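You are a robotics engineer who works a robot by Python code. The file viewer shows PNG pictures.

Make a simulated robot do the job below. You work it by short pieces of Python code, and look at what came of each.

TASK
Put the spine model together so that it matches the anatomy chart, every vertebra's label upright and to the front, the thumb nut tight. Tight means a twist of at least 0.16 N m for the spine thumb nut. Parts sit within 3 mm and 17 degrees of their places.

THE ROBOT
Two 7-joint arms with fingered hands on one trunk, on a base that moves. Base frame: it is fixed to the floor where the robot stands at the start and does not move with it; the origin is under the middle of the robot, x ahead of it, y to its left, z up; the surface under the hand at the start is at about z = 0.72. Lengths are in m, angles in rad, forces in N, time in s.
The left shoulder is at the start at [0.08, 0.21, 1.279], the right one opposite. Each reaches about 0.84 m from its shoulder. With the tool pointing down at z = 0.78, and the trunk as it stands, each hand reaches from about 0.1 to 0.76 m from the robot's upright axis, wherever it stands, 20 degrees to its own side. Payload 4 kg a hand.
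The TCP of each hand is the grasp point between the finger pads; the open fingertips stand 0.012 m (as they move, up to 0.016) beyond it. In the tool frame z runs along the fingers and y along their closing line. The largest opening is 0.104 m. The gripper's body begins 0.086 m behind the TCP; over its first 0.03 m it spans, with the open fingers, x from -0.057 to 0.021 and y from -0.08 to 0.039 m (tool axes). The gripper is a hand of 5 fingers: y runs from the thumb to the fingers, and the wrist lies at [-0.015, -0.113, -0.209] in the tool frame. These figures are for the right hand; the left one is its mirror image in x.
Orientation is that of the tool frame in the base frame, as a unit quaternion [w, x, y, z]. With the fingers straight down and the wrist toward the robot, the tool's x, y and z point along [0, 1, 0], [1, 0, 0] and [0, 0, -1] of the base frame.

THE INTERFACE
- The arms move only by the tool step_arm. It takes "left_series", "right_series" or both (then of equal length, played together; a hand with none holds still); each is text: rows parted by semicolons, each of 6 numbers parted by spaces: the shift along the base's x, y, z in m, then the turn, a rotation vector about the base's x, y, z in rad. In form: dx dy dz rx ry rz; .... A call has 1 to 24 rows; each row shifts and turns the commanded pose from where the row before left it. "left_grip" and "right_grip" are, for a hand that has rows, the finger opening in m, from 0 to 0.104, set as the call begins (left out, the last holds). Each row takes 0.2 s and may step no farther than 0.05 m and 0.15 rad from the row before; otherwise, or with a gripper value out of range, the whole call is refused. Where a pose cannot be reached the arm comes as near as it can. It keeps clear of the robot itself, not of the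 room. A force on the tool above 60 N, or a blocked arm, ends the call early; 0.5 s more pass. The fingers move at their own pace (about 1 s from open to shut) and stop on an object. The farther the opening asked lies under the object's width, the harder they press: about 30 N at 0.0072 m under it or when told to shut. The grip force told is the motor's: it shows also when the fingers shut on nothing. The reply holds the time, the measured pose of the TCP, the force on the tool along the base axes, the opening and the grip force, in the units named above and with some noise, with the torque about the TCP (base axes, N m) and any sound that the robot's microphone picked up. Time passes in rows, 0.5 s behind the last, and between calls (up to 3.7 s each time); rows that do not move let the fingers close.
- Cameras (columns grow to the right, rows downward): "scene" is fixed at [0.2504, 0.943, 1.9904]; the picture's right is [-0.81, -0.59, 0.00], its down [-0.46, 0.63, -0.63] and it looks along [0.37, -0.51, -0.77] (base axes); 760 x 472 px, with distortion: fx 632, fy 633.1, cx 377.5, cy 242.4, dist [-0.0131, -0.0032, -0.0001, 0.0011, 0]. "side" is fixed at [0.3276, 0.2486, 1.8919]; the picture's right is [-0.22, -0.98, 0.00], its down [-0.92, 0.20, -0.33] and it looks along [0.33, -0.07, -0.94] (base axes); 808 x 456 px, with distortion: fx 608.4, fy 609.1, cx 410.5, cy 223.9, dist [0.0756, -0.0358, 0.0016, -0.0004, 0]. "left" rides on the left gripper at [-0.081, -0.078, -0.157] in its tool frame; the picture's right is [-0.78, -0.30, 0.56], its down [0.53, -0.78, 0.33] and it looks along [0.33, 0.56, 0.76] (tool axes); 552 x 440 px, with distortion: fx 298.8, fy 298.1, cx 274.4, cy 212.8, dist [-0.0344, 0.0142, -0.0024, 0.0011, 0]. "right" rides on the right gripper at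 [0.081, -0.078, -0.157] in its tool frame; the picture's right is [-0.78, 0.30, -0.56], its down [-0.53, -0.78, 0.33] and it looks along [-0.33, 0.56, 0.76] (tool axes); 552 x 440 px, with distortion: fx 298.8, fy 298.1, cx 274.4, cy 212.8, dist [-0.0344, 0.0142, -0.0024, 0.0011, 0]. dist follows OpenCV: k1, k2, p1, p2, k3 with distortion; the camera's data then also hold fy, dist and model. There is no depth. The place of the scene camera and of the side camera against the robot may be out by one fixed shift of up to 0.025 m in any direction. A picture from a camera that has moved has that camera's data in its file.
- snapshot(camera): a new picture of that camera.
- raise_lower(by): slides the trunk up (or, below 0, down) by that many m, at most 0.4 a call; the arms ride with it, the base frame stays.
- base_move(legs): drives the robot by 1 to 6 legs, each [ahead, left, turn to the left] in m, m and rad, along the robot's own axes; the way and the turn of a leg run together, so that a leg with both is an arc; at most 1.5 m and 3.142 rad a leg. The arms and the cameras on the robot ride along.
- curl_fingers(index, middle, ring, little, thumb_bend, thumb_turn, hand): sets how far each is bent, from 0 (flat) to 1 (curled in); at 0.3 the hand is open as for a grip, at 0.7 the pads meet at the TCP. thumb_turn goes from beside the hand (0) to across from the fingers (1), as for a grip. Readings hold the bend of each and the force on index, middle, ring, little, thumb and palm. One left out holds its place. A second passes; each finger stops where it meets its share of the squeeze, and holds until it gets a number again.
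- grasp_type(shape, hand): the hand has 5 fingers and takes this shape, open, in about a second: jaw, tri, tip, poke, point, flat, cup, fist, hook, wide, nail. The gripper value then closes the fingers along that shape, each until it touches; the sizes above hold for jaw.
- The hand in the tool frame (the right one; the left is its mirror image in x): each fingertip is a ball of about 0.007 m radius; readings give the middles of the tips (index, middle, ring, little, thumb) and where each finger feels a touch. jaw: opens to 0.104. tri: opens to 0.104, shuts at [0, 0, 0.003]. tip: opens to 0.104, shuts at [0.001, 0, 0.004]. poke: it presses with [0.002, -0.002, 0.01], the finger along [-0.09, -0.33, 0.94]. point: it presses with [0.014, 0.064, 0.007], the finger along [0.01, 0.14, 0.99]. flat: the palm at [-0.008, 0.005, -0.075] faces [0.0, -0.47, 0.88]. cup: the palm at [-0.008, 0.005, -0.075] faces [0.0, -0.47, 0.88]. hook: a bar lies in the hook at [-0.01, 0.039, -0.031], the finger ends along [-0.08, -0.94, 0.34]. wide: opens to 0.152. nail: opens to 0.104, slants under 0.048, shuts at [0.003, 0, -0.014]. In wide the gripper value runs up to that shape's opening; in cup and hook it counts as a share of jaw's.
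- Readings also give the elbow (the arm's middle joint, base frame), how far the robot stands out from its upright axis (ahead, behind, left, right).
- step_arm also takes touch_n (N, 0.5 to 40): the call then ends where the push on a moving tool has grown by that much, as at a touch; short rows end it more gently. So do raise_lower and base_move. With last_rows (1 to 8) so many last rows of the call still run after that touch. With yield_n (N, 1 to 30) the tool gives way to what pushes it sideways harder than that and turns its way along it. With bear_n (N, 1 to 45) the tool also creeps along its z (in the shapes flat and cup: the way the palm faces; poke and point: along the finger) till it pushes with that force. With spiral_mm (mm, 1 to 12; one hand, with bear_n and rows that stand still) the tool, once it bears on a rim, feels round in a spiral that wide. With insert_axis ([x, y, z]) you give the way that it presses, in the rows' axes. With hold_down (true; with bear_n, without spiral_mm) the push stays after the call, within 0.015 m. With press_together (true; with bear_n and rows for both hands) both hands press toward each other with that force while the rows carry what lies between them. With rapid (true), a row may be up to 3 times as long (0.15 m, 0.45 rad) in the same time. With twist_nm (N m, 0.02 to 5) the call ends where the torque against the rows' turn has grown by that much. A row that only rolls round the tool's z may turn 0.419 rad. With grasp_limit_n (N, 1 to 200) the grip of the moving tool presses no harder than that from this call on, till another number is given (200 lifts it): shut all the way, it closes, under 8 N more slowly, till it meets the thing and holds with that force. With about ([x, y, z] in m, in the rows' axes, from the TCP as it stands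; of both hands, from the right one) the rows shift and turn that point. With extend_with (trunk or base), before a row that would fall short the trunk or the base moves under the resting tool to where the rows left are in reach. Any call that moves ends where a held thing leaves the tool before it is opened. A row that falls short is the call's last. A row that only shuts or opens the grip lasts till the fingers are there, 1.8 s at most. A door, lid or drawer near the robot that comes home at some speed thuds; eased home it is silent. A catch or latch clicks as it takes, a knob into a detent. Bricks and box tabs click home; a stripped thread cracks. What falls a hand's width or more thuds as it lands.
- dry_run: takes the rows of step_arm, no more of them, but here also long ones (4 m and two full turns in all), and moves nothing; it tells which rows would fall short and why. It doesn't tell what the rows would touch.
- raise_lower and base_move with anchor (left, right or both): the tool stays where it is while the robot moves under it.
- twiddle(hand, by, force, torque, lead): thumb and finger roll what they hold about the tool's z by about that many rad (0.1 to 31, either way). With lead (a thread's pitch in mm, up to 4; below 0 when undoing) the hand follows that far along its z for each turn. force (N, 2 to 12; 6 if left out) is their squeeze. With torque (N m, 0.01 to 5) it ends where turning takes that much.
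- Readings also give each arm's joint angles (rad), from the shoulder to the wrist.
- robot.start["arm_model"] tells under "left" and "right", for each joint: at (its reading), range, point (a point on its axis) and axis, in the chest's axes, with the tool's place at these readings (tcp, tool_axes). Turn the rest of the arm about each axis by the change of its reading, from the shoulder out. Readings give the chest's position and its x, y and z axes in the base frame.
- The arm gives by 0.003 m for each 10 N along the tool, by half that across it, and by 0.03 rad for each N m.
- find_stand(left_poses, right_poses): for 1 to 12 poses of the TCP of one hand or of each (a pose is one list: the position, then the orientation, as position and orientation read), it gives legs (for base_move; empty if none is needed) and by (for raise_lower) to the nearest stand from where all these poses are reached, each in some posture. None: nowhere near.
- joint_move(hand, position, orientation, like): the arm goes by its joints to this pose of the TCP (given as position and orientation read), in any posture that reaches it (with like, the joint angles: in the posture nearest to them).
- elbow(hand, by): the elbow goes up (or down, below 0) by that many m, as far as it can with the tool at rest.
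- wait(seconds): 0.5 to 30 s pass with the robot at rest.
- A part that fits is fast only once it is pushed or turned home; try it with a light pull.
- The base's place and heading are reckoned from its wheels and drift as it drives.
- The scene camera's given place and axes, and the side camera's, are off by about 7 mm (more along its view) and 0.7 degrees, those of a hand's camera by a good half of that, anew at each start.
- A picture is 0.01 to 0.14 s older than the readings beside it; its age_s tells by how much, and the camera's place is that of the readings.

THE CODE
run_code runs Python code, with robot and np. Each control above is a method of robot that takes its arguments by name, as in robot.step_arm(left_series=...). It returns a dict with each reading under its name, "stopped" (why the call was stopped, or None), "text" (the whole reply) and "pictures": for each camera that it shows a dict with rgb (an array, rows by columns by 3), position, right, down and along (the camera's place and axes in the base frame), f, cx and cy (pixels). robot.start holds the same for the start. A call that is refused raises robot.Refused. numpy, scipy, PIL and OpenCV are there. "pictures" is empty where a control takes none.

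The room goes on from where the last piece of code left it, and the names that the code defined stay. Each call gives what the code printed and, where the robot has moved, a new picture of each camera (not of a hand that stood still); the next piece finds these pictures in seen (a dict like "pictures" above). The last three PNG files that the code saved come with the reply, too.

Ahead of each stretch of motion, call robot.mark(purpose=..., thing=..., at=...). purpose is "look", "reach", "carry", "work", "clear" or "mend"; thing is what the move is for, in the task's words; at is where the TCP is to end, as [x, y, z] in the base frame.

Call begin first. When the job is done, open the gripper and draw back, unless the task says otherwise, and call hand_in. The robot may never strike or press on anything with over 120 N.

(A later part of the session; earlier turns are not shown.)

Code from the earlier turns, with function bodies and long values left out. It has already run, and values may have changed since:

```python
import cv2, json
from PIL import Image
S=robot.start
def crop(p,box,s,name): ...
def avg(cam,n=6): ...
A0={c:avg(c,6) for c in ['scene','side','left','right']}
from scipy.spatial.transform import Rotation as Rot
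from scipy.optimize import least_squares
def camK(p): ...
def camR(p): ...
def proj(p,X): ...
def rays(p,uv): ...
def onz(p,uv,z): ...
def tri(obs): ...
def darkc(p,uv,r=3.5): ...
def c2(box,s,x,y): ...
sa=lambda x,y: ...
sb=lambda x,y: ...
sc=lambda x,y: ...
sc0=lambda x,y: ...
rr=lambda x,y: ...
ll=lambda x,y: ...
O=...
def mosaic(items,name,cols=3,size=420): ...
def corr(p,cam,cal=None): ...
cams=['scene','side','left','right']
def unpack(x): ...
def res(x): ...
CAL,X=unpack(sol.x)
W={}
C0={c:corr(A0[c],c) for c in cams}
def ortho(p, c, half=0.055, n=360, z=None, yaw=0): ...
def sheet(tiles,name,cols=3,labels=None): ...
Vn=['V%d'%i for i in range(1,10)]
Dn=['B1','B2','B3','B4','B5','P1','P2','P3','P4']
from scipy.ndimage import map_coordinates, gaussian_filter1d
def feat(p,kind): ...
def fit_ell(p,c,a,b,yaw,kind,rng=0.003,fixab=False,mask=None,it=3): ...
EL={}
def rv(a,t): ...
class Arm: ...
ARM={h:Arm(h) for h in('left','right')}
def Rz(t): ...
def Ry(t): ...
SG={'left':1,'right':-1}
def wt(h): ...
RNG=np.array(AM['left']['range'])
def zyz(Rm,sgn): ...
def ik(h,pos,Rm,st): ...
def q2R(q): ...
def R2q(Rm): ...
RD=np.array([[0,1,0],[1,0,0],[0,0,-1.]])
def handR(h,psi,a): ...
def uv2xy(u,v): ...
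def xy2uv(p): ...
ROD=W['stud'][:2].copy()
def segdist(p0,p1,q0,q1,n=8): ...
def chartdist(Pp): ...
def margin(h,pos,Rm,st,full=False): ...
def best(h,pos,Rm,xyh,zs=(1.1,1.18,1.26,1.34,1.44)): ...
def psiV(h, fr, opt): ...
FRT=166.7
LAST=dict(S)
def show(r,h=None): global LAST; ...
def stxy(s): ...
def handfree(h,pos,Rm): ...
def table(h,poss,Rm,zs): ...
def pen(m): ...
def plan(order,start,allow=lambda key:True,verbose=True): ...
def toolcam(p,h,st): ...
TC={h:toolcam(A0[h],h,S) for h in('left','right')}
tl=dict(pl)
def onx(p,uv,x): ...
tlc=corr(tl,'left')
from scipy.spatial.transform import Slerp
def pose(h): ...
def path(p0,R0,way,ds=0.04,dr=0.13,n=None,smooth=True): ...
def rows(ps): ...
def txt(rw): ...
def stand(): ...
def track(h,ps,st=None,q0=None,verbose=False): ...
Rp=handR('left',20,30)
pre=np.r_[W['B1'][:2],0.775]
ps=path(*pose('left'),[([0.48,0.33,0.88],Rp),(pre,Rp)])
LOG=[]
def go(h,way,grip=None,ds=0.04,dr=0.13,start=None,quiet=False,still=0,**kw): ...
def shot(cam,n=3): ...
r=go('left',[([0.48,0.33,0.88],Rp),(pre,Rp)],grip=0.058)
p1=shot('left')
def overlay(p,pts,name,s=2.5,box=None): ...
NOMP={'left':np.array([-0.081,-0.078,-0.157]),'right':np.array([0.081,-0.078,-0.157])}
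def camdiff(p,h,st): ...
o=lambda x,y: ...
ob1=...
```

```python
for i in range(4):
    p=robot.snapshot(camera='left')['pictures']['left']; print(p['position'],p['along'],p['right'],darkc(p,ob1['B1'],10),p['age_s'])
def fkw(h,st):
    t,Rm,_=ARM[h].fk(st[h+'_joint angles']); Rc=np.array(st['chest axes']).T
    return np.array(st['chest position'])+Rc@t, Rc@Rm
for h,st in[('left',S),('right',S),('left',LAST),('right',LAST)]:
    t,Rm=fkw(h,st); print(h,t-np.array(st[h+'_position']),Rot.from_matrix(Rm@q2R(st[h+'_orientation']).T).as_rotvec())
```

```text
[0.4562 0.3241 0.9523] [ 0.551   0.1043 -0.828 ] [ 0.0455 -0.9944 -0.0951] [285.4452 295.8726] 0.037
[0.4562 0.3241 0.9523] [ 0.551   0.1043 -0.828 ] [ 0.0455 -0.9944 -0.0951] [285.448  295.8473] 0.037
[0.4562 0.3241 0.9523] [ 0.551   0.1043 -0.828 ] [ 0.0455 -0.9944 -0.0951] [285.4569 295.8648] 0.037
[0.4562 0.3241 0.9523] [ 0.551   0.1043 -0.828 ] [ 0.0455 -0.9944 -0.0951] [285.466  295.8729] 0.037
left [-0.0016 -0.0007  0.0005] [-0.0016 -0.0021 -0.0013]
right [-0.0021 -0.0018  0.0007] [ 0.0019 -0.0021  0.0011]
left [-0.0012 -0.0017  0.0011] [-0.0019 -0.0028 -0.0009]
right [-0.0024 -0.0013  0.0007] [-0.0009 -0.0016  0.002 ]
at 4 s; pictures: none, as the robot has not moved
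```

```python
PICS=[]  # dict(p,cam,obs,stand)
for c in cams: PICS.append(dict(p=A0[c],cam=c,obs={k:(O[k][c],0.2 if k[0] in 'VBP' else 0.6) for k in O if c in O[k] and (k,c)!=('V2','right')},stand=0))
PICS.append(dict(p=p1,cam='left',obs={**{k:(v,0.3) for k,v in ob1.items()},'rodfoot':(np.array([189.8,87.3]),0.6)},stand=0))
TOOLOBS=[('left',LAST['left_fingertips'][0],(262.3,230.3),1.2),('left',LAST['left_fingertips'][4],(296.3,329.5),1.5)]
RC={'left':np.mean([camdiff(A0['left'],'left',S)[1],camdiff(p1,'left',LAST)[1]],0),'right':camdiff(A0['right'],'right',S)[1]}
Mx=np.diag([-1,1,1.]); RC['left']=(2*RC['left']+Mx@RC['right']@Mx)/3; u_,_,vt=np.linalg.svd(RC['left']); RC['left']=u_@vt; RC['right']=Mx@RC['left']@Mx
def tcam(h,cal=None):
    q={k:A0[h][k] for k in('f','fy','cx','cy','dist')}; q['position']=NOMP[h]; q['right'],q['down'],q['along']=RC[h]; return corr(q,h,cal)
def moved(p,d,piv=None):
    "shift and turn a camera in the world"
    q=dict(p); Rm=Rot.from_rotvec(d[3:]).as_matrix(); piv=p['position'] if piv is None else piv
    q['position']=piv+Rm@(p['position']-piv)+d[:3]
    for a in('right','down','along'): q[a]=Rm@p[a]
    return q
def BA(extra=None,verbose=True):
    global CAL,W,C0,PD
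    nm=sorted({k for P_ in PICS for k in P_['obs']}); hp=[i for i,P_ in enumerate(PICS) if P_['cam'] in('left','right')]
    ns=max(P_['stand'] for P_ in PICS)
    x0=np.r_[np.zeros(27),np.zeros(6*len(hp)),np.zeros(3*ns),np.array([W[k] for k in nm]).ravel()]
    def un(x):
        cal={c:x[6*i:6*i+6].copy() for i,c in enumerate(cams)}
        for c in('scene','side'): cal[c][:3]+=x[24:27]
        a=27+6*len(hp); return cal,dict(zip(hp,x[27:a].reshape(-1,6))),np.vstack([np.zeros(3),x[a:a+3*ns].reshape(-1,3)]),dict(zip(nm,x[a+3*ns:].reshape(-1,3)))
    def cam_of(i,cal,pd,sd):
        P_=PICS[i]; q=corr(P_['p'],P_['cam'],cal)
        if i in pd:
            q=moved(q,pd[i]); s=sd[P_['stand']]
            if P_['stand']: q=moved(q,np.array([s[0],s[1],0,0,0,s[2]]),np.r_[ROD,0])
        return q
    def rs(x,det=False):
        cal,pd,sd,X=un(x); r=[]
        for i,P_ in enumerate(PICS):
            q=cam_of(i,cal,pd,sd); ks=list(P_['obs']); e=proj(q,[X[k] for k in ks])-np.array([P_['obs'][k][0] for k in ks])
            r.append((e/np.array([P_['obs'][k][1] for k in ks])[:,None]).ravel())
            if det: print(i,P_['cam'],'max px %.2f'%np.abs(e).max(),ks[np.abs(e).max(1).argmax()],pd.get(i,''))
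        for h,Xt,uv,sg in TOOLOBS:
            e=proj(tcam(h,cal),Xt)[0]-uv; r.append(e/sg)
            if det: print('tool',h,e)
        for i,c in enumerate(cams):
            h=0.6 if i>=2 else 1; r+= [x[6*i:6*i+3]/(0.005*h),x[6*i+3:6*i+6]/(0.008*h)]
        r.append(x[24:27]/0.012)
        for d in pd.values(): r+=[d[:3]/0.0008,d[3:]/0.0015]
        r.append((sd[1:]/[0.02,0.02,0.03]).ravel())
        for t in 'BP':
            z=np.array([X[k][2] for k in nm if k[0]==t]); r.append((z-z.mean())/0.0004)
        r+=[(X['stud'][:2]-X['rodfoot'][:2])/0.0007,(X['stud'][:2]-X['shoulder'][:2])/0.0003]
        if extra: r.append(np.array(extra(X)))
        return np.concatenate(r)
    s=least_squares(rs,x0,loss='soft_l1',f_scale=2,x_scale=1e-3); CAL,PD,sd,X=un(s.x); W.update(X); C0={c:corr(A0[c],c) for c in cams}
    for i in range(len(PICS)): PICS[i]['c']=cam_of(i,CAL,PD,sd)
    if verbose:
        rs(s.x,True); print('rms',np.sqrt(np.mean(s.fun**2)),'stands',sd)
        for c in cams: print(c,CAL[c])
    return sd
BA()
for k in W: print(k,W[k])
```

```text
0 scene max px 0.42 stud 
1 side max px 0.47 rodfoot 
2 left max px 0.44 stud [ 0.0004 -0.0006 -0.0003  0.0001 -0.0003 -0.0004]
3 right max px 0.15 V3 [ 0.0002  0.0001  0.0004 -0.0003  0.     -0.001 ]
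4 left max px 0.21 rodfoot [-0.0006  0.0005 -0.0001 -0.0001 -0.      0.0007]
tool left [ 0.3634 -0.8473]
tool left [-0.1806  0.747 ]
rms 0.46137122637442385 stands [[0. 0. 0.]]
scene [ 0.0051 -0.0022  0.0019 -0.0043  0.0043  0.0049]
side [ 0.0026  0.0001  0.0103  0.      0.001  -0.0005]
left [ 0.0014 -0.0018 -0.0005 -0.0058  0.0025  0.0026]
right [ 0.0031 -0.0049 -0.0031  0.0098 -0.0067 -0.0072]
V1 [0.8475 0.5945 0.744 ]
V2 [0.6847 0.2213 0.7389]
V3 [0.6696 0.0721 0.7385]
V4 [0.787  0.0057 0.737 ]
V5 [ 0.805  -0.3404  0.74  ]
V6 [ 0.7267 -0.2018  0.7427]
V7 [ 0.4968 -0.0573  0.7444]
V8 [0.541  0.0999 0.7428]
V9 [0.5364 0.2189 0.7429]
B1 [0.5315 0.34   0.7276]
B2 [0.921  0.0867 0.7275]
B3 [ 0.8722 -0.1744  0.7277]
B4 [ 0.627  -0.0723  0.7276]
B5 [ 0.593  -0.2178  0.7276]
P1 [0.9921 0.6011 0.7247]
P2 [0.9894 0.5304 0.7246]
P3 [ 0.8486 -0.0189  0.7246]
P4 [0.7929 0.1043 0.7246]
stud [0.6786 0.4183 1.1216]
shoulder [0.6786 0.4182 1.1065]
rodfoot [0.6786 0.4187 0.8142]
collar [1.0644 0.5854 0.7241]
nut [ 0.8322 -0.2375  0.7317]
at 4 s; pictures: none, as the robot has not moved
```

```python
ROD=W['stud'][:2].copy(); ZT=0.7196
def tcp_of(p,h):
    Rt=camR(p).T@RC[h]; return p['position']-Rt@NOMP[h],Rt
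def fit_rect(p,c,yaw,a=0.0057,b=0.004,rng=0.002,it=3,fixab=False,sides=(0,1,2,3)):
    im=p.get('f32',p['rgb']).astype(np.float32); F=im.max(2); x=np.array([c[0],c[1],a,b,yaw],float); z=c[2]
    for k in range(it):
        cs,sn=np.cos(x[4]),np.sin(x[4]); Rm=np.array([[cs,-sn],[sn,cs]]); E=[];N=[];sd=[]
        for i,(n,hw,hl) in enumerate([((1,0),x[2],x[3]),((-1,0),x[2],x[3]),((0,1),x[3],x[2]),((0,-1),x[3],x[2])]):
            if i not in sides: continue
            n=np.array(n,float); tt=np.array([-n[1],n[0]])
            for s in np.linspace(-1,1,9)*(hl-0.0013): E.append(n*hw+tt*s); N.append(n); sd.append(i)
        N0=np.array(N); sd=np.array(sd); E=np.array(E)@Rm.T+x[:2]; N=N0@Rm.T; t=np.linspace(-rng,rng,61)
        Pp=E[:,None]+N[:,None]*t[None,:,None]; uv=proj(p,np.c_[Pp.reshape(-1,2),np.full(Pp.size//2,z)])
        G=map_coordinates(F,[uv[:,1],uv[:,0]],order=3,mode='nearest').reshape(len(E),-1)
        D=gaussian_filter1d(G,3,axis=1,order=1,mode='nearest'); j=D.argmax(1); pts=Pp[np.arange(len(E)),j]
        def rs(y):
            if fixab: y=np.array([y[0],y[1],a,b,y[4]])
            q=(pts-y[:2])@np.array([[np.cos(y[4]),-np.sin(y[4])],[np.sin(y[4]),np.cos(y[4])]])
            return ((q*N0).sum(1)-np.where(sd<2,y[2],y[3]))*1000
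        s=least_squares(rs,x,loss='cauchy',f_scale=0.2,x_scale=[1e-3]*4+[0.1]); x=s.x; rng=max(rng*0.7,0.0012)
    return x,np.median(np.abs(s.fun))
c1=corr(p1,'left')
def fmt(x): return '(%.4f %.4f) %.1f x %.1f yaw %.1f'%(x[0],x[1],x[2]*2000,x[3]*2000,np.degrees(x[4]))
for k in('B1','V9','V2'):
    c=onz(c1,ob1[k],W[k][2])[0]
    print(k,'hole',fmt(fit_rect(c1,c,EL[k][4])[0]),'| ellipse',fmt(fit_ell(c1,c,EL[k][2],EL[k][3],EL[k][4],k[0],0.002)[0]))
print(tcp_of(p1,'left')[0],pose('left')[0])
print(onz(c1,[(184.7,88.8),(194.5,89.8),(196.7,86.5)],W['rodfoot'][2]))
```

```text
B1 hole (0.5323 0.3395) 10.5 x 6.3 yaw 18.6 | ellipse (0.5324 0.3395) 41.8 x 31.1 yaw 19.9
V9 hole (0.5371 0.2181) 10.9 x 6.7 yaw 40.3 | ellipse (0.5369 0.2182) 41.4 x 31.6 yaw 40.6
V2 hole (0.6857 0.2205) 10.1 x 6.6 yaw -20.7 | ellipse (0.6852 0.2208) 35.5 x 28.7 yaw -20.8
[0.5315 0.3432 0.7755] [0.5292 0.3438 0.7743]
[[0.6775 0.4223 0.8142]
 [0.6751 0.4133 0.8142]
 [0.6796 0.4123 0.8142]]
at 4 s; pictures: none, as the robot has not moved
```

```python
MID=np.array([0.0003,-0.0005,0.0036])
def aim(h,p,c,Rg):
    "TCP position, in the arm's readings, that puts the middle of the tips at c (as seen in picture p)"
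    m=MID*[SG[h],1,1]; return np.array(c)-Rg@m+(np.array(p['state'][h+'_position'])-tcp_of(p,h)[0])
Rg=handR('left',19.8,30); tg=aim('left',p1,[0.5324,0.3395,ZT+0.007],Rg); print(tg)
r=go('left',[(tg+[0,0,0.02],Rg),(tg+[0,0,0.007],Rg)],ds=0.025)
r=go('left',[(np.r_[tg[:2],tg[2]-0.004],Rg)],ds=0.002,touch_n=2.0); print(r['text'][:300]); print(r['left_fingertips'])
p2=shot('left',2); print(tcp_of(p2,'left')[0]); crop(p2,(180,170,380,370),5,'a.png')
```

```text
[0.53   0.3417 0.7287]
t 4.7 stopped: None | base [0.0009, 0.0014, 0.001] chest z 1.2787
  left [0.5299, 0.343, 0.7343] [0.216, 0.555, 0.79, -0.147] F [-0.4, -0.2, 0.8] T [0.0, 0.01, 0.02] w 0.057 g 0.1 ff [0.1, 0.0, 0.0, 0.0, 0.0, 0.1] q [0.654, 0.309, -0.087, 0.93, 0.86, -0.803, -0.518]
t 5.9 stopped: stopped in row 3 (left hand): the force on the tool changed by as much as was asked; the commanded pose now lies on the row's line, as far along as the tool got | base [0.0009, 0.0014, 0.001] chest z 1.2787
  left [0.5287, 0.3414, 0.7334] [0.215, 0.555, 0.79, -0.148] F [0.1, 0.4, 0.6] T [0.01, 0.03, -0.01] w 0.0606 g 0.0 ff [0.0, 0.0, 0.0, 0.0, 1.3, 0.1] q [0.651, 0.309, -0.087, 0.925, 0.862, -0.798, -0.52]
   left_touch [None, None, None, None, [0.0048, -0.0408, 0.0123]]
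time_s: 5.9
left_position: [0.5287, 0.3414, 0.7334]
left_orientation: [0.215, 0.555, 0.79, -0.148]
left_ft_force: [0.1, 0.4, 0.6]
left_wrist_torque: [0.01, 0.03, -0.01]
left_width: 0.0606
left_grip_force: 0.0
left_shape: tip
left_bend: [0.47, 0.93, 0.95, 0.96, 0.45, 1.0]
left_finger forces: [0.0, 0.
[[0.0004, 0.0359, 0.0041], [0.0093, -0.0044, -0.0475], [0.0258, -0.0067, -0.0548], [0.0385, -0.008, -0.0628], [0.0003, -0.0373, 0.003]]
[0.5281 0.342  0.7339]
at 6 s; pictures: scene, left, side, a.png
```

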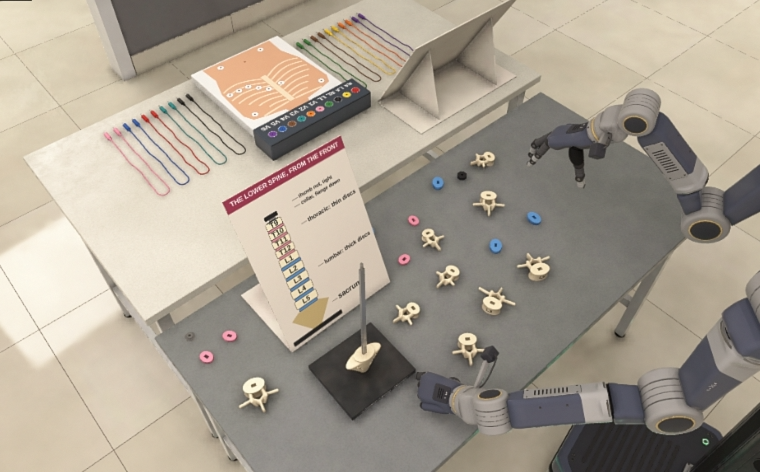

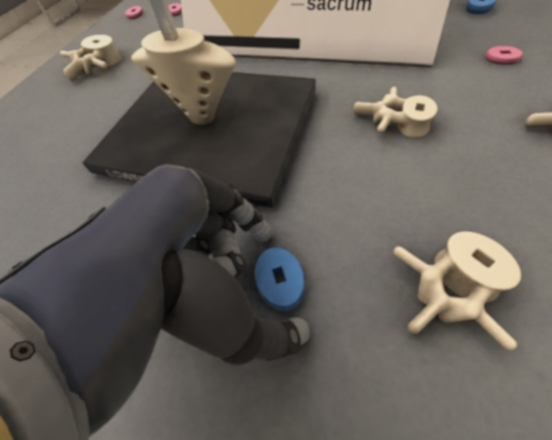

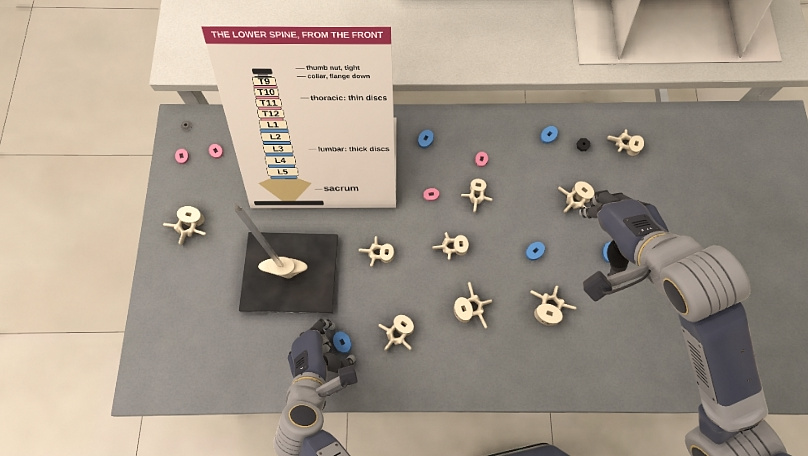

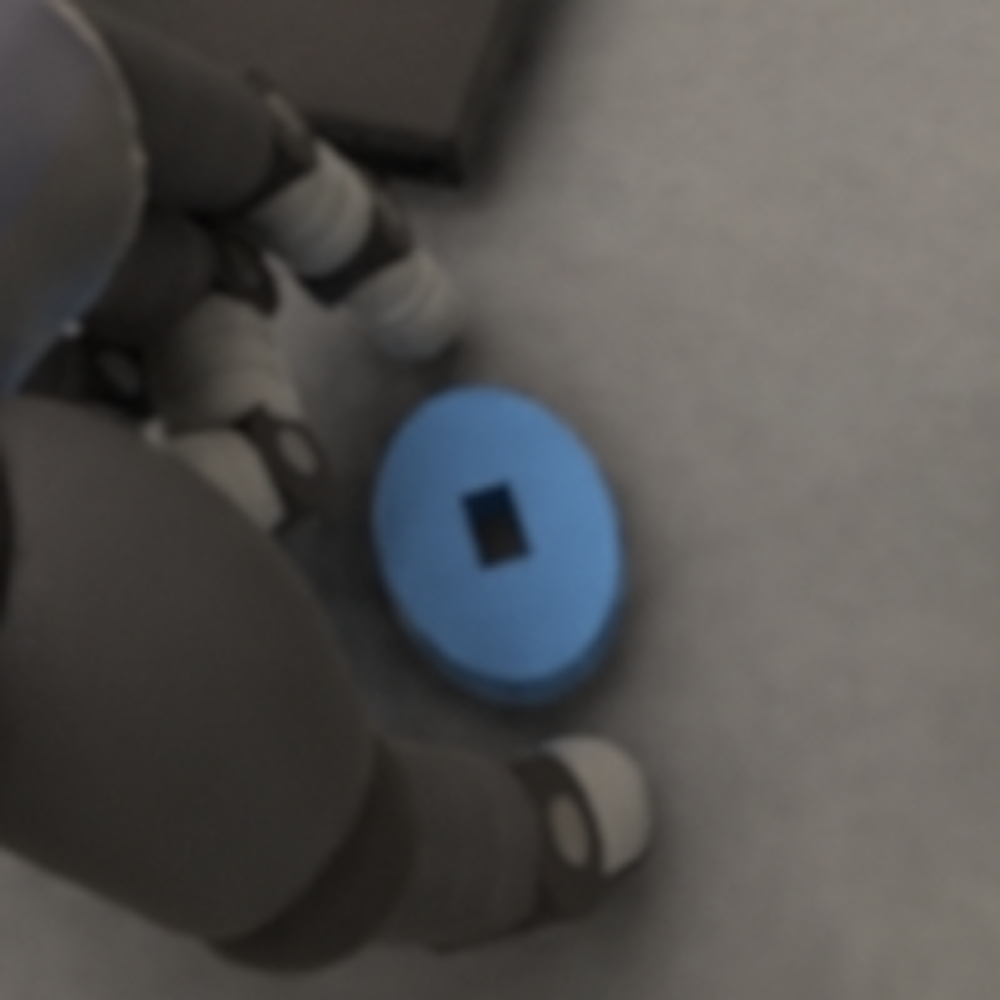

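```python
c2p=corr(p2,'left')
for z in(0.7276,0.7284):
    c=onz(c2p,(279,275),z)[0]; x,e=fit_rect(c2p,c,EL['B1'][4]); x2=fit_ell(c2p,c,0.021,0.0155,EL['B1'][4],'B',0.002)[0]; print(fmt(x),fmt(x2))
    t,Rt=tcp_of(p2,'left'); print('in tool',Rt.T@(np.r_[x2[:2],z]-t),'rel to mid',np.r_[x2[:2],z]-t-Rt@MID)
for k,uv in{'V9':(484,258),'V2':(420,107),'P4':(504,52),'V1':(97,41)}.items():
    print(k,onz(c2p,darkc(p2,uv,{'V9':13,'V2':6,'P4':5,'V1':3}[k]),W[k][2])[0]-W[k],onz(c1,ob1[k],W[k][2])[0]-W[k])
```

```text
(0.5293 0.3400) 10.6 x 6.5 yaw 18.9 (0.5292 0.3401) 41.9 x 31.0 yaw 20.3
in tool [0.0013 0.0004 0.0065] rel to mid [ 0.0011 -0.0003 -0.003 ]
(0.5289 0.3400) 10.6 x 6.5 yaw 18.8 (0.5289 0.3401) 41.8 x 30.9 yaw 20.3
in tool [0.0009 0.0001 0.0058] rel to mid [ 0.0007 -0.0003 -0.0022]
V9 [-0.0025  0.      0.    ] [ 0.0006 -0.0007  0.    ]
V2 [-0.0025  0.      0.    ] [ 0.0007 -0.0007  0.    ]
P4 [-0.0025 -0.0005  0.    ] [ 0.0005 -0.0008  0.    ]
V1 [-0.004  -0.0015  0.    ] [ 0.0009 -0.0007  0.    ]
at 6 s; pictures: none, as the robot has not moved
```

```python
r=robot.step_arm(left_series='0 0 0 0 0 0',left_grip=0.0,grasp_limit_n=12); show(r,'left'); print(r['left_fingertips'],r['left_bend'])
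p3=shot('left',2); crop(p3,(200,190,360,350),6,'a.png')
```

```text
t 7.2 stopped: None | base [0.0009, 0.0014, 0.001] chest z 1.2786
  left [0.5287, 0.3413, 0.733] [0.215, 0.555, 0.79, -0.149] F [0.3, 0.5, 0.6] T [-0.03, 0.01, 0.0] w 0.0382 g 5.7 ff [3.1, 0.1, 0.0, 0.0, 3.3, 0.1] q [0.651, 0.311, -0.087, 0.922, 0.862, -0.799, -0.52]
   left_touch [[-0.0005, 0.018, 0.0058], None, None, None, [0.0009, -0.0292, 0.0046]]
[[-0.0003, 0.0219, 0.0038], [0.0093, -0.0044, -0.0475], [0.0258, -0.0067, -0.0548], [0.0385, -0.008, -0.0628], [0.0, -0.0332, 0.003]] [0.58, 0.93, 0.95, 0.96, 0.53, 1.0]
at 7 s; pictures: scene, left, side, a.png
```

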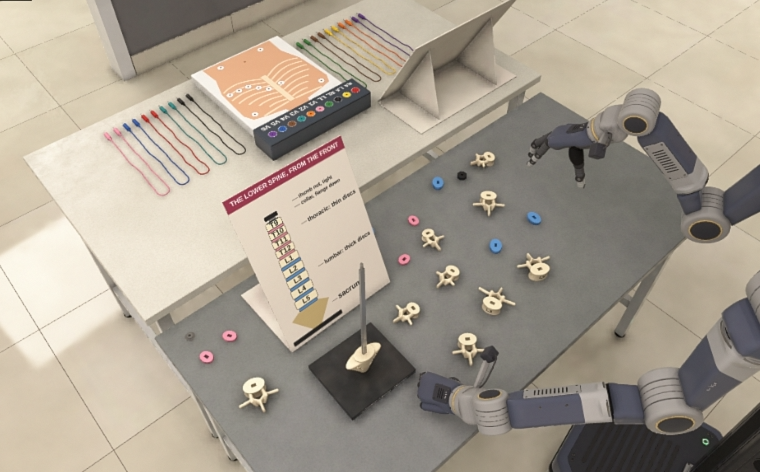

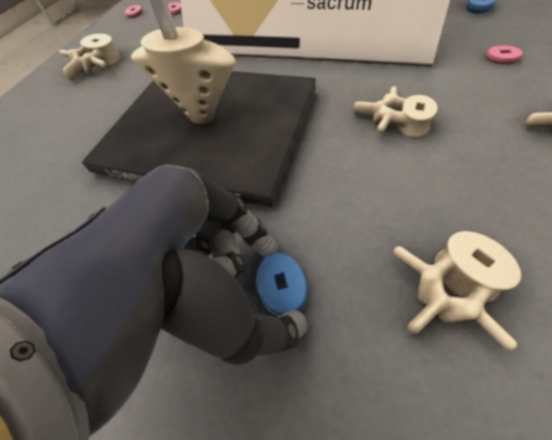

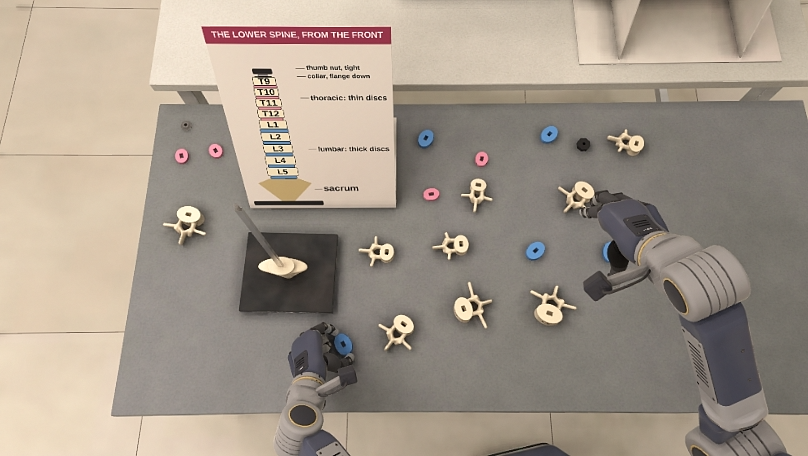

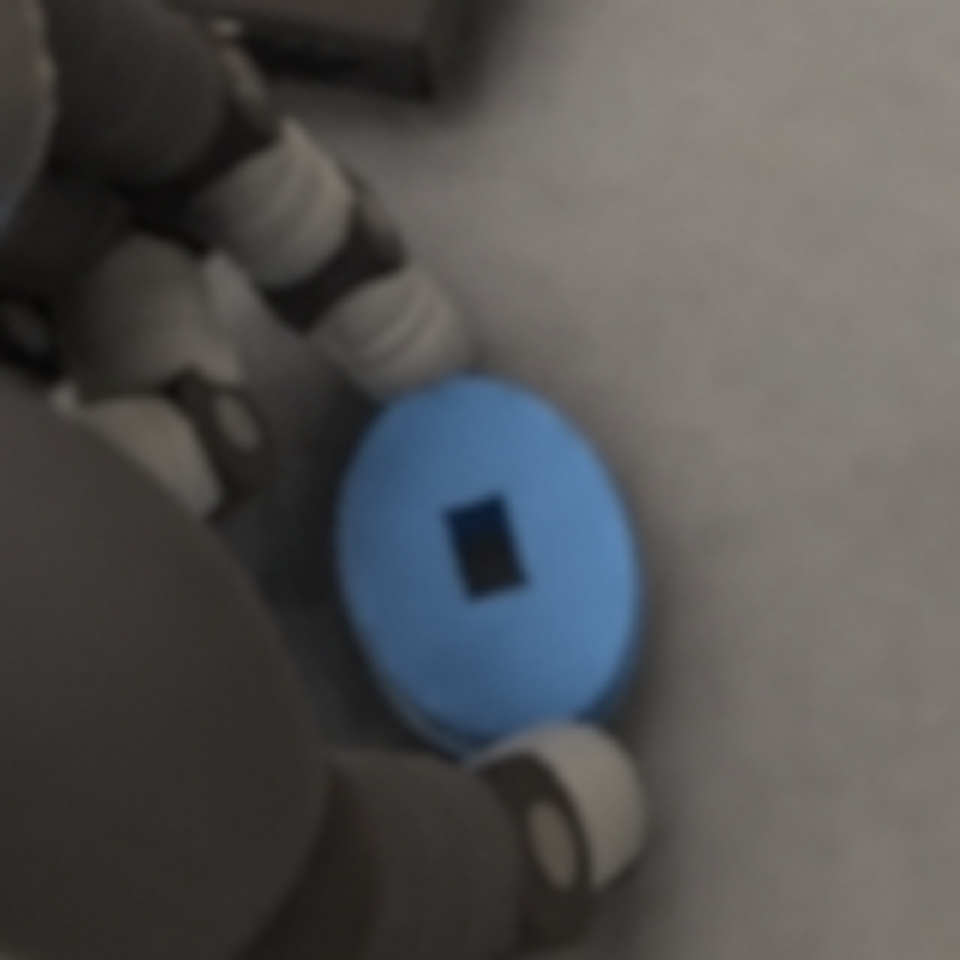

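```python
robot.mark(purpose='carry',thing='thick blue disc',at=[0.6786,0.4183,0.83])
p,Rm=pose('left')
r=go('left',[(p+[0,0,0.04],Rg)],ds=0.008); print(r['left_fingertips'],r['left_bend'])
p4=shot('left',3); crop(p4,(200,190,360,350),6,'a.png')
```

```text
t 8.6 stopped: None | base [0.0009, 0.0014, 0.001] chest z 1.2786
  left [0.5303, 0.341, 0.7718] [0.211, 0.555, 0.792, -0.147] F [0.2, 0.1, 0.2] T [-0.01, 0.04, 0.02] w 0.0379 g 5.5 ff [5.0, 0.0, 0.0, 0.1, 5.1, 0.0] q [0.656, 0.283, -0.091, 1.101, 0.754, -0.902, -0.372]
   left_touch [[-0.0013, 0.0164, 0.0037], None, None, None, [-0.0015, -0.0269, 0.0036]]
[[0.0005, 0.0205, 0.004], [0.0096, -0.0016, -0.058], [0.0249, -0.0059, -0.0639], [0.0368, -0.0052, -0.0711], [0.0, -0.0332, 0.003]] [0.59, 1.0, 1.0, 1.0, 0.54, 1.0]
at 9 s; pictures: scene, left, side, a.png
```

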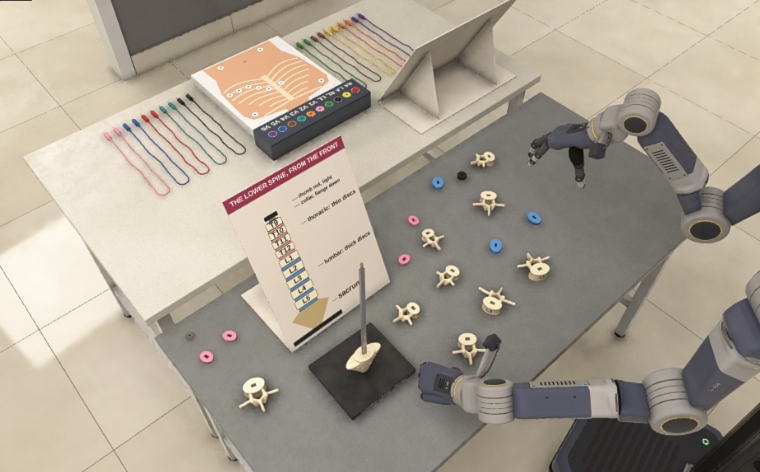

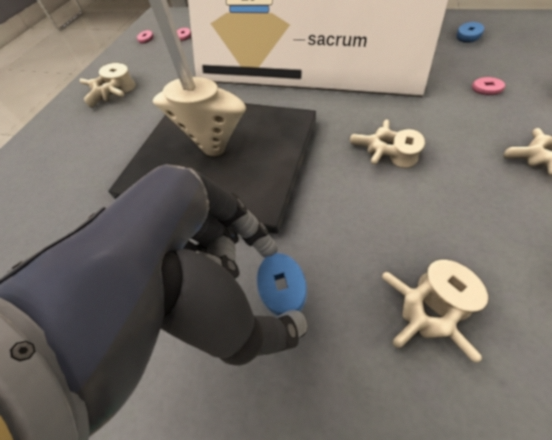

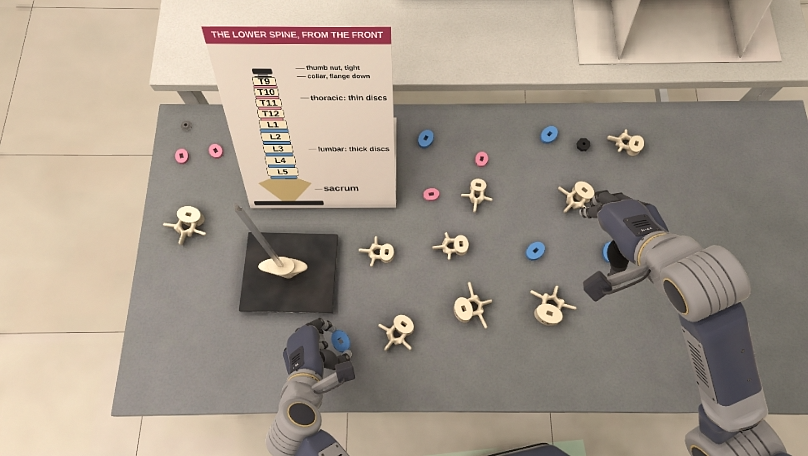

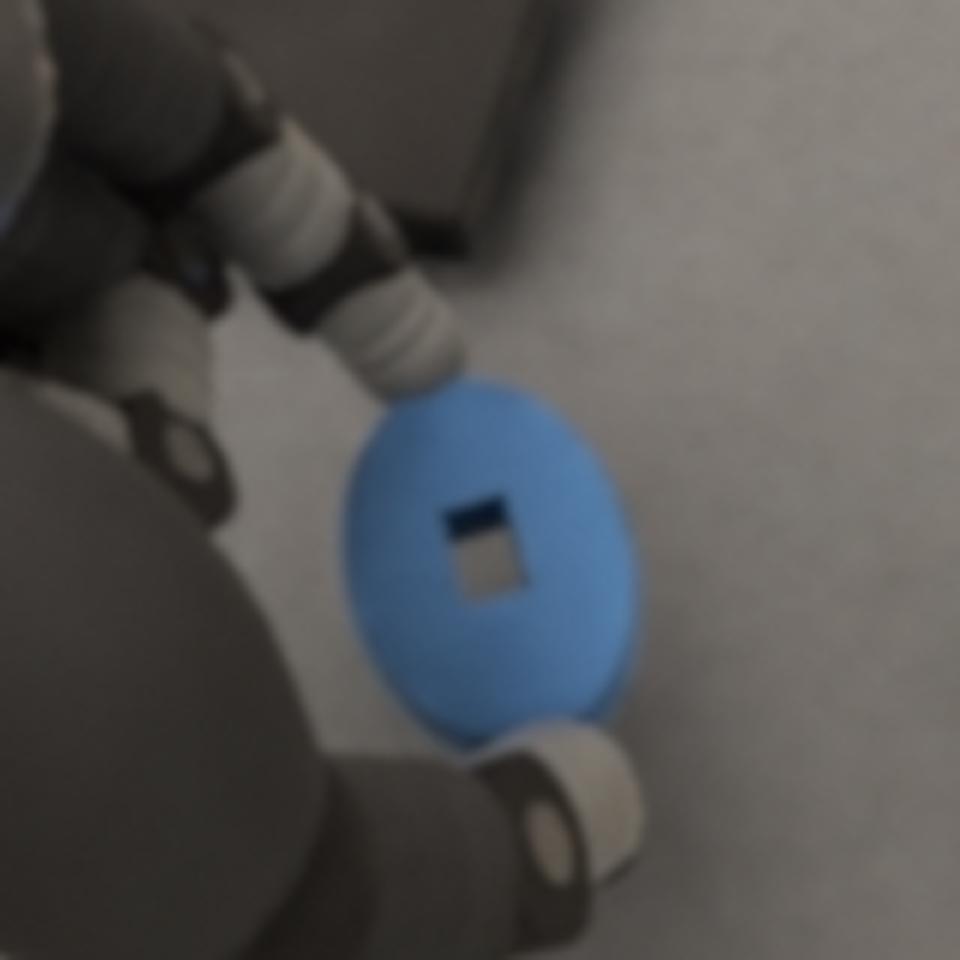

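```python
def fromstate(p,h,wp=0.75):
    "camera pose from the TCP reading, blended with the picture's own data"
    st=p['state']; t1=np.array(st[h+'_position']); R1=q2R(st[h+'_orientation']); t2,R2=tcp_of(p,h)
    Rt=Rot.from_matrix([R1,R2]).mean().as_matrix(); t=wp*t1+(1-wp)*t2
    q=dict(p); q['position']=t+Rt@NOMP[h]; q['right'],q['down'],q['along']=RC[h]@Rt.T; q['tcp']=t; q['Rt']=Rt; return q
for h in('left','right'): A0[h]['state']=S
for P_ in PICS:
    if P_['cam'] in('left','right'): P_['p']=fromstate(P_['p'],P_['cam'],0.85)
def autoobs(q,keys,maxshift=4):
    "find the holes of the parts near where camera q predicts them"
    ob={}
    for k in keys:
        d=(W[k]-q['position'])@q['along']
        if d<0.05: continue
        uv=proj(q,W[k])[0]; H,Wd=q['rgb'].shape[:2]; r=max(2.5,q['f']*0.0075/d)
        if not(r+3<uv[0]<Wd-r-3 and r+3<uv[1]<H-r-3): continue
        n=darkc(q,uv,r)
        if not np.linalg.norm(n-uv)<max(maxshift,r*0.5): continue
        ring=proj(q,W[k]+0.0095*np.array([[np.cos(a),np.sin(a),0] for a in np.arange(8)*np.pi/4]))+(n-uv)
        col=np.array([q['rgb'][int(round(np.clip(v,0,H-1))),int(round(np.clip(u,0,Wd-1)))] for u,v in ring]).astype(float)
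        ok={'V':(col[:,0]>140)&(col[:,0]>col[:,2]+8),'B':col[:,2]>col[:,0]+25,'P':col[:,0]>col[:,1]+25}[k[0]]
        if ok.sum()<7: continue
        if d<0.33:
            x,e=fit_rect(q,onz(q,n,W[k][2])[0],EL[k][4],0.0053,0.0033)
            if e<0.15 and abs(x[2]-0.0053)<0.0006 and abs(x[3]-0.0033)<0.0006: n=proj(q,[x[0],x[1],W[k][2]])[0]
        ob[k]=(n,0.3)
    return ob
ONT=set(Vn+Dn); 
for p in(p2,p4):
    q=fromstate(p,'left',0.85); ob=autoobs(corr(q,'left'),ONT-({'B1'} if p is p4 else set())); print({k:v[0] for k,v in ob.items()})
    PICS.append(dict(p=q,cam='left',obs=ob,stand=0))
ONT.discard('B1')
ex=lambda X:[(X['B1'][2]-0.7282)/0.001]
BA(ex); print({k:W[k] for k in('B1','P4','stud','shoulder','rodfoot','V7')})
def inhand_cam(p,h,tilt=30):
    "the hand camera in a frame at the TCP whose z is 'up' for the held part and whose y is the tool's y"
    Ru=handR(h,90,tilt); t=tcam(h); q=dict(p); q['position']=Ru@t['position']
    for a in('right','down','along'): q[a]=Ru@t[a]
    return q,Ru
q,Ru=inhand_cam(p4,'left')
for z in(-0.0056,-0.0046,-0.0036,-0.0026):
    c=onz(q,(280.5,281),z)[0]; x,e=fit_rect(q,c,np.pi/2,0.0053,0.0033); x2=fit_ell(q,c,0.021,0.0155,np.pi/2,'B',0.002)[0]; print(z,fmt(x),'|',fmt(x2))
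print(np.array(LAST['left_fingertips'])[[0,4]]@Ru.T)
```

```text
{'B1': array([278.5832, 274.5572]), 'V2': array([419.6634, 106.6125]), 'P4': array([504.8965,  48.2242]), 'V9': array([482.4848, 257.9099]), 'V1': array([95.5226, 41.0187])}
{'B2': array([470.9945,  28.1428]), 'V2': array([408.8872, 140.3161]), 'P4': array([488.9318,  82.7993]), 'V9': array([456.6272, 283.3786]), 'V1': array([112.3057,  69.8114])}
0 scene max px 0.28 stud 
1 side max px 0.47 shoulder 
2 left max px 0.29 stud [ 0.     -0.0005 -0.0005 -0.0007  0.0001  0.    ]
3 right max px 0.14 V3 [ 0.0001  0.      0.0003 -0.0003  0.0001 -0.001 ]
4 left max px 0.29 rodfoot [-0.0001 -0.     -0.     -0.0014 -0.0006 -0.    ]
5 left max px 1.95 P4 [ 0.0008 -0.0003 -0.0003  0.0024  0.0015  0.0002]
6 left max px 0.13 B2 [-0.0007  0.0008  0.0006  0.0002 -0.0013  0.0003]
tool left [ 0.3196 -0.5179]
tool left [-0.4524  0.7109]
rms 0.6334681800957213 stands [[0. 0. 0.]]
scene [ 0.0043 -0.0039  0.0006 -0.004   0.0042  0.0051]
side [ 0.0015 -0.001   0.0087  0.0003  0.0015 -0.0006]
left [ 0.0018 -0.0022 -0.0013 -0.0052  0.0039  0.0022]
right [ 0.0025 -0.0025 -0.003   0.0095 -0.0061 -0.007 ]
{'B1': array([0.5298, 0.3395, 0.7281]), 'P4': array([0.7907, 0.1043, 0.7253]), 'stud': array([0.6768, 0.4175, 1.1217]), 'shoulder': array([0.6768, 0.4174, 1.1062]), 'rodfoot': array([0.6768, 0.418 , 0.8143]), 'V7': array([ 0.4951, -0.0572,  0.7447])}
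-0.0056 (0.0022 -0.0045) 10.6 x 7.0 yaw 87.9 | (0.0027 -0.0050) 41.6 x 29.3 yaw 83.7
-0.0046 (0.0021 -0.0049) 10.6 x 7.0 yaw 87.8 | (0.0026 -0.0054) 41.4 x 29.2 yaw 83.8
-0.0036 (0.0021 -0.0053) 10.5 x 7.0 yaw 87.9 | (0.0026 -0.0058) 41.2 x 28.9 yaw 83.7
-0.0026 (0.0021 -0.0057) 10.5 x 6.9 yaw 87.9 | (0.0026 -0.0062) 41.0 x 28.8 yaw 83.7
[[ 0.0016  0.0205 -0.0037]
 [ 0.0015 -0.0332 -0.0026]]
at 9 s; pictures: none, as the robot has not moved
```

```python
def feat(p,kind):
    im=p.get('f32',p['rgb']).astype(np.float32)
    if kind=='V': return im[...,0]*0.4+im[...,1]*0.6
    return im[...,2]-im[...,0] if kind=='B' else im[...,0]-im[...,1]
def fit_rect(p,c,yaw,a=0.0053,b=0.0033,rng=0.0016,it=3,fixab=False,sides=(0,1,2,3),kind='V'):
    F=feat(p,kind); x=np.array([c[0],c[1],a,b,yaw],float); z=c[2]
    for k in range(it):
        cs,sn=np.cos(x[4]),np.sin(x[4]); Rm=np.array([[cs,-sn],[sn,cs]]); E=[];N=[];sd=[]
        for i,(n,hw,hl) in enumerate([((1,0),x[2],x[3]),((-1,0),x[2],x[3]),((0,1),x[3],x[2]),((0,-1),x[3],x[2])]):
            if i not in sides: continue
            n=np.array(n,float); tt=np.array([-n[1],n[0]])
            for s in np.linspace(-1,1,9)*(hl-0.0013): E.append(n*hw+tt*s); N.append(n); sd.append(i)
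        N0=np.array(N); sd=np.array(sd); E=np.array(E)@Rm.T+x[:2]; N=N0@Rm.T; t=np.linspace(-rng,rng,61)
        Pp=E[:,None]+N[:,None]*t[None,:,None]; uv=proj(p,np.c_[Pp.reshape(-1,2),np.full(Pp.size//2,z)])
        G=map_coordinates(F,[uv[:,1],uv[:,0]],order=3,mode='nearest').reshape(len(E),-1)
        D=gaussian_filter1d(G,3,axis=1,order=1,mode='nearest'); j=D.argmax(1); pts=Pp[np.arange(len(E)),j]
        def rs(y):
            if fixab: y=np.array([y[0],y[1],a,b,y[4]])
            q=(pts-y[:2])@np.array([[np.cos(y[4]),-np.sin(y[4])],[np.sin(y[4]),np.cos(y[4])]])
            return ((q*N0).sum(1)-np.where(sd<2,y[2],y[3]))*1000
        s=least_squares(rs,x,loss='cauchy',f_scale=0.2,x_scale=[1e-3]*4+[0.1]); x=s.x; rng=max(rng*0.7,0.0012)
    return x,np.median(np.abs(s.fun))
for p in(p3,p4):
    q,Ru=inhand_cam(p,'left'); z=-0.0046
    c=onz(q,(280.5,281),z)[0]; x,e=fit_rect(q,c,np.pi/2,kind='B'); x2=fit_ell(q,c,0.021,0.0155,np.pi/2,'B',0.002)[0]; print(z,fmt(x),'|',fmt(x2))
sheet([ortho(inhand_cam(p,'left')[0],[0.002,-0.005,-0.0046],0.025,600)*1.4 for p in(p3,p4)],'a.png',2)
ROD=W['stud'][:2].copy(); Rpl=handR('left',76.7,30); FRD=np.array([np.cos(np.radians(FRT)),np.sin(np.radians(FRT)),0]); LAT=np.array([-FRD[1],FRD[0],0])*-1
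print(FRD,LAT)
tip=np.r_[ROD,W['stud'][2]]
way=[([0.55,0.36,0.9],None),(tip+FRD*0.07+[0,0,-0.03],Rpl),(tip+FRD*0.035+[0,0,0.025],Rpl)]
ps=path(*pose('left'),way); print(len(ps),track('left',ps[1:]))
ps2=ps+path(*ps[-1],[(tip+[0,0,0.02],Rpl),(np.r_[ROD,0.83],Rpl)])[1:]; print(track('left',ps2[1:],verbose=True))
print(robot.dry_run(left_series=txt(rows(ps2)))['text'])
```

```text
-0.0046 (0.0021 -0.0046) 10.6 x 6.3 yaw 85.5 | (0.0021 -0.0048) 41.7 x 31.3 yaw 89.6
-0.0046 (0.0019 -0.0049) 10.7 x 6.9 yaw 85.2 | (0.0020 -0.0058) 43.2 x 31.0 yaw 87.3
[-0.9732  0.23    0.    ] [ 0.23    0.9732 -0.    ]
12 (np.float64(0.45), array([ 0.22,  1.  ,  0.12,  1.35, -0.4 , -1.56,  1.02]), np.float64(0.21))
[0.5359 0.3464 0.8082] [ 0.56  0.26 -0.    1.24  0.61 -0.92 -0.16] [0.1276 0.2416 0.9833]
[0.5415 0.3518 0.8447] [ 0.4   0.25  0.17  1.38  0.46 -0.97  0.03] [0.1313 0.2294 0.9829]
[0.5477 0.3581 0.8808] [ 0.23  0.27  0.34  1.49  0.32 -1.03  0.19] [0.1411 0.2192 0.9844]
[0.5555 0.3672 0.9157] [ 0.12  0.32  0.45  1.56  0.17 -1.1   0.33] [0.158  0.2119 0.9883]
[0.5652 0.379  0.9496] [ 0.05  0.4   0.51  1.6   0.03 -1.17  0.45] [0.181  0.2071 0.9956]
[0.5754 0.3919 0.983 ] [ 0.09  0.48  0.44  1.61 -0.08 -1.24  0.59] [0.202  0.2137 1.004 ]
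[0.5856 0.4047 1.0165] [ 0.11  0.57  0.38  1.6  -0.2  -1.32  0.71] [0.2257 0.2207 1.0159]
[0.5959 0.4176 1.0499] [ 0.13  0.67  0.34  1.57 -0.3  -1.39  0.82] [0.251  0.2276 1.032 ]
[0.6078 0.4271 1.083 ] [ 0.13  0.78  0.3   1.51 -0.42 -1.46  0.92] [0.2767 0.2325 1.0525]
[0.6238 0.4291 1.1152] [ 0.19  0.89  0.2   1.44 -0.42 -1.52  0.98] [0.2968 0.2486 1.0739]
[0.6427 0.4256 1.1467] [ 0.22  1.    0.12  1.35 -0.4  -1.56  1.02] [0.3153 0.2622 1.0988]
[0.6683 0.4195 1.1309] [ 0.16  1.02  0.18  1.24 -0.46 -1.47  1.05] [0.3218 0.248  1.1041]
[0.6768 0.4175 1.1   ] [ 0.19  0.96  0.13  1.2  -0.43 -1.4   1.12] [0.3111 0.2535 1.0913]
[0.6768 0.4175 1.0614] [ 0.22  0.89  0.07  1.19 -0.39 -1.33  1.17] [0.2941 0.2591 1.0733]
[0.6768 0.4175 1.0228] [ 0.26  0.82 -0.    1.16 -0.36 -1.26  1.24] [0.278  0.2648 1.059 ]
[0.6768 0.4175 0.9843] [ 0.3   0.76 -0.07  1.12 -0.34 -1.17  1.3 ] [0.2636 0.2704 1.0482]
[0.6768 0.4175 0.9457] [ 0.34  0.72 -0.15  1.05 -0.33 -1.08  1.38] [0.2519 0.2759 1.0407]
[0.6768 0.4175 0.9071] [ 0.37  0.7  -0.23  0.97 -0.33 -0.99  1.46] [0.2436 0.281  1.0363]
[0.6768 0.4175 0.8686] [ 0.4   0.69 -0.3   0.86 -0.34 -0.89  1.54] [0.2396 0.2853 1.0349]
[0.6768 0.4175 0.83  ] [ 0.35  0.69 -0.21  0.72 -0.43 -0.76  1.6 ] [0.2429 0.2756 1.0344]
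(np.float64(0.45), array([ 0.35,  0.69, -0.21,  0.72, -0.43, -0.76,  1.6 ]), np.float64(0.21))
every row is in reach
left fingertips at the last pose, as now bent (base frame): [[0.682, 0.437, 0.828], [0.639, 0.424, 0.878], [0.622, 0.424, 0.875], [0.609, 0.427, 0.874], [0.669, 0.384, 0.829]]
at 9 s; pictures: scene, side, a.png
```

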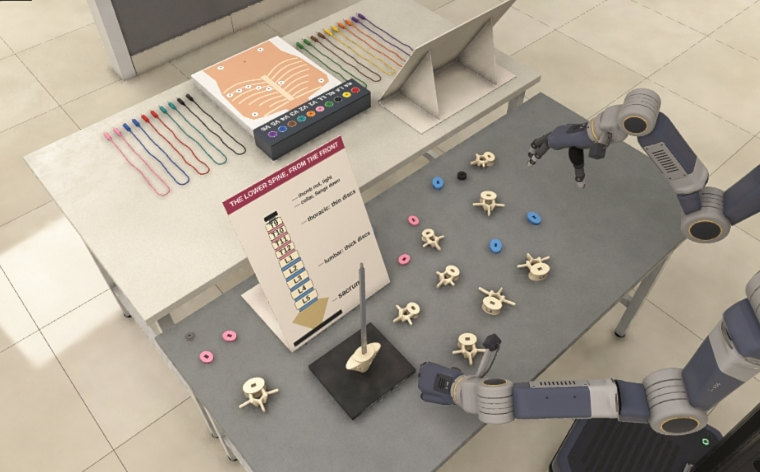

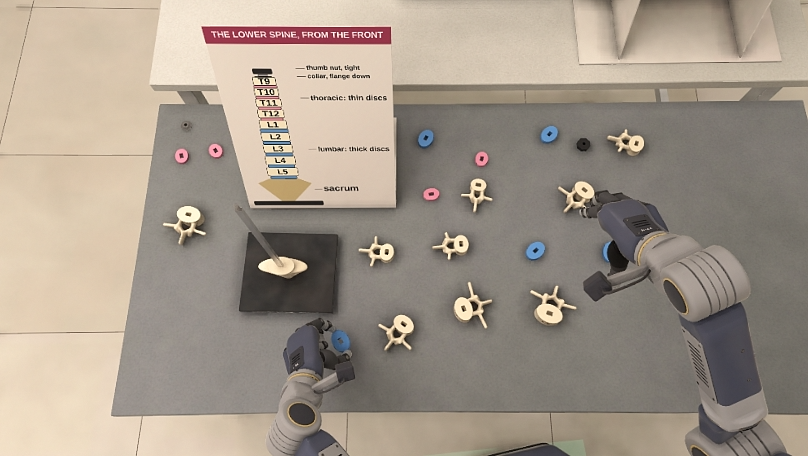

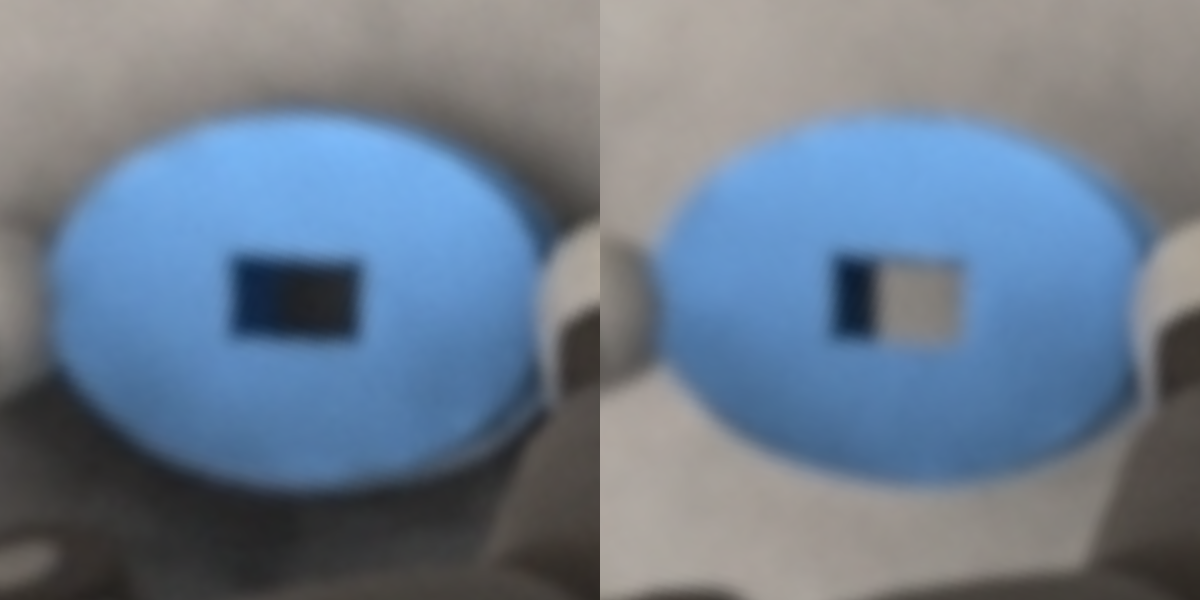

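```python
robot.mark(purpose='carry',thing='thick blue disc',at=[0.675,0.423,0.83])
Rpl=handR('left',78.0,30)
r=go('left',[([0.55,0.36,0.9],None),(tip+FRD*0.065+[0,0,-0.02],Rpl),(tip+FRD*0.032+LAT*0.005+[0,0,0.019],Rpl)])
p5=shot('left',5); c5=corr(fromstate(p5,'left',0.85),'left'); overlay(c5,{k:W[k] for k in('stud','shoulder','rodfoot','V2','V1','P4','P1','P2')},'a.png',5,(200,180,420,440))
```

```text
t 11.9 stopped: None | base [0.0009, 0.0014, 0.001] chest z 1.2795
  left [0.6455, 0.4271, 1.1433] [0.259, 0.105, 0.96, -0.031] F [-0.4, -0.4, -0.8] T [0.0, 0.0, 0.03] w 0.0357 g 5.4 ff [4.8, 0.0, 0.0, 0.0, 4.8, 0.0] q [0.351, 0.993, -0.079, 1.344, -0.274, -1.595, 1.138]
   left_touch [[0.0001, 0.0181, 0.0047], None, None, None, [-0.0011, -0.027, 0.0026]]
at 12 s; pictures: scene, left, side, a.png
```

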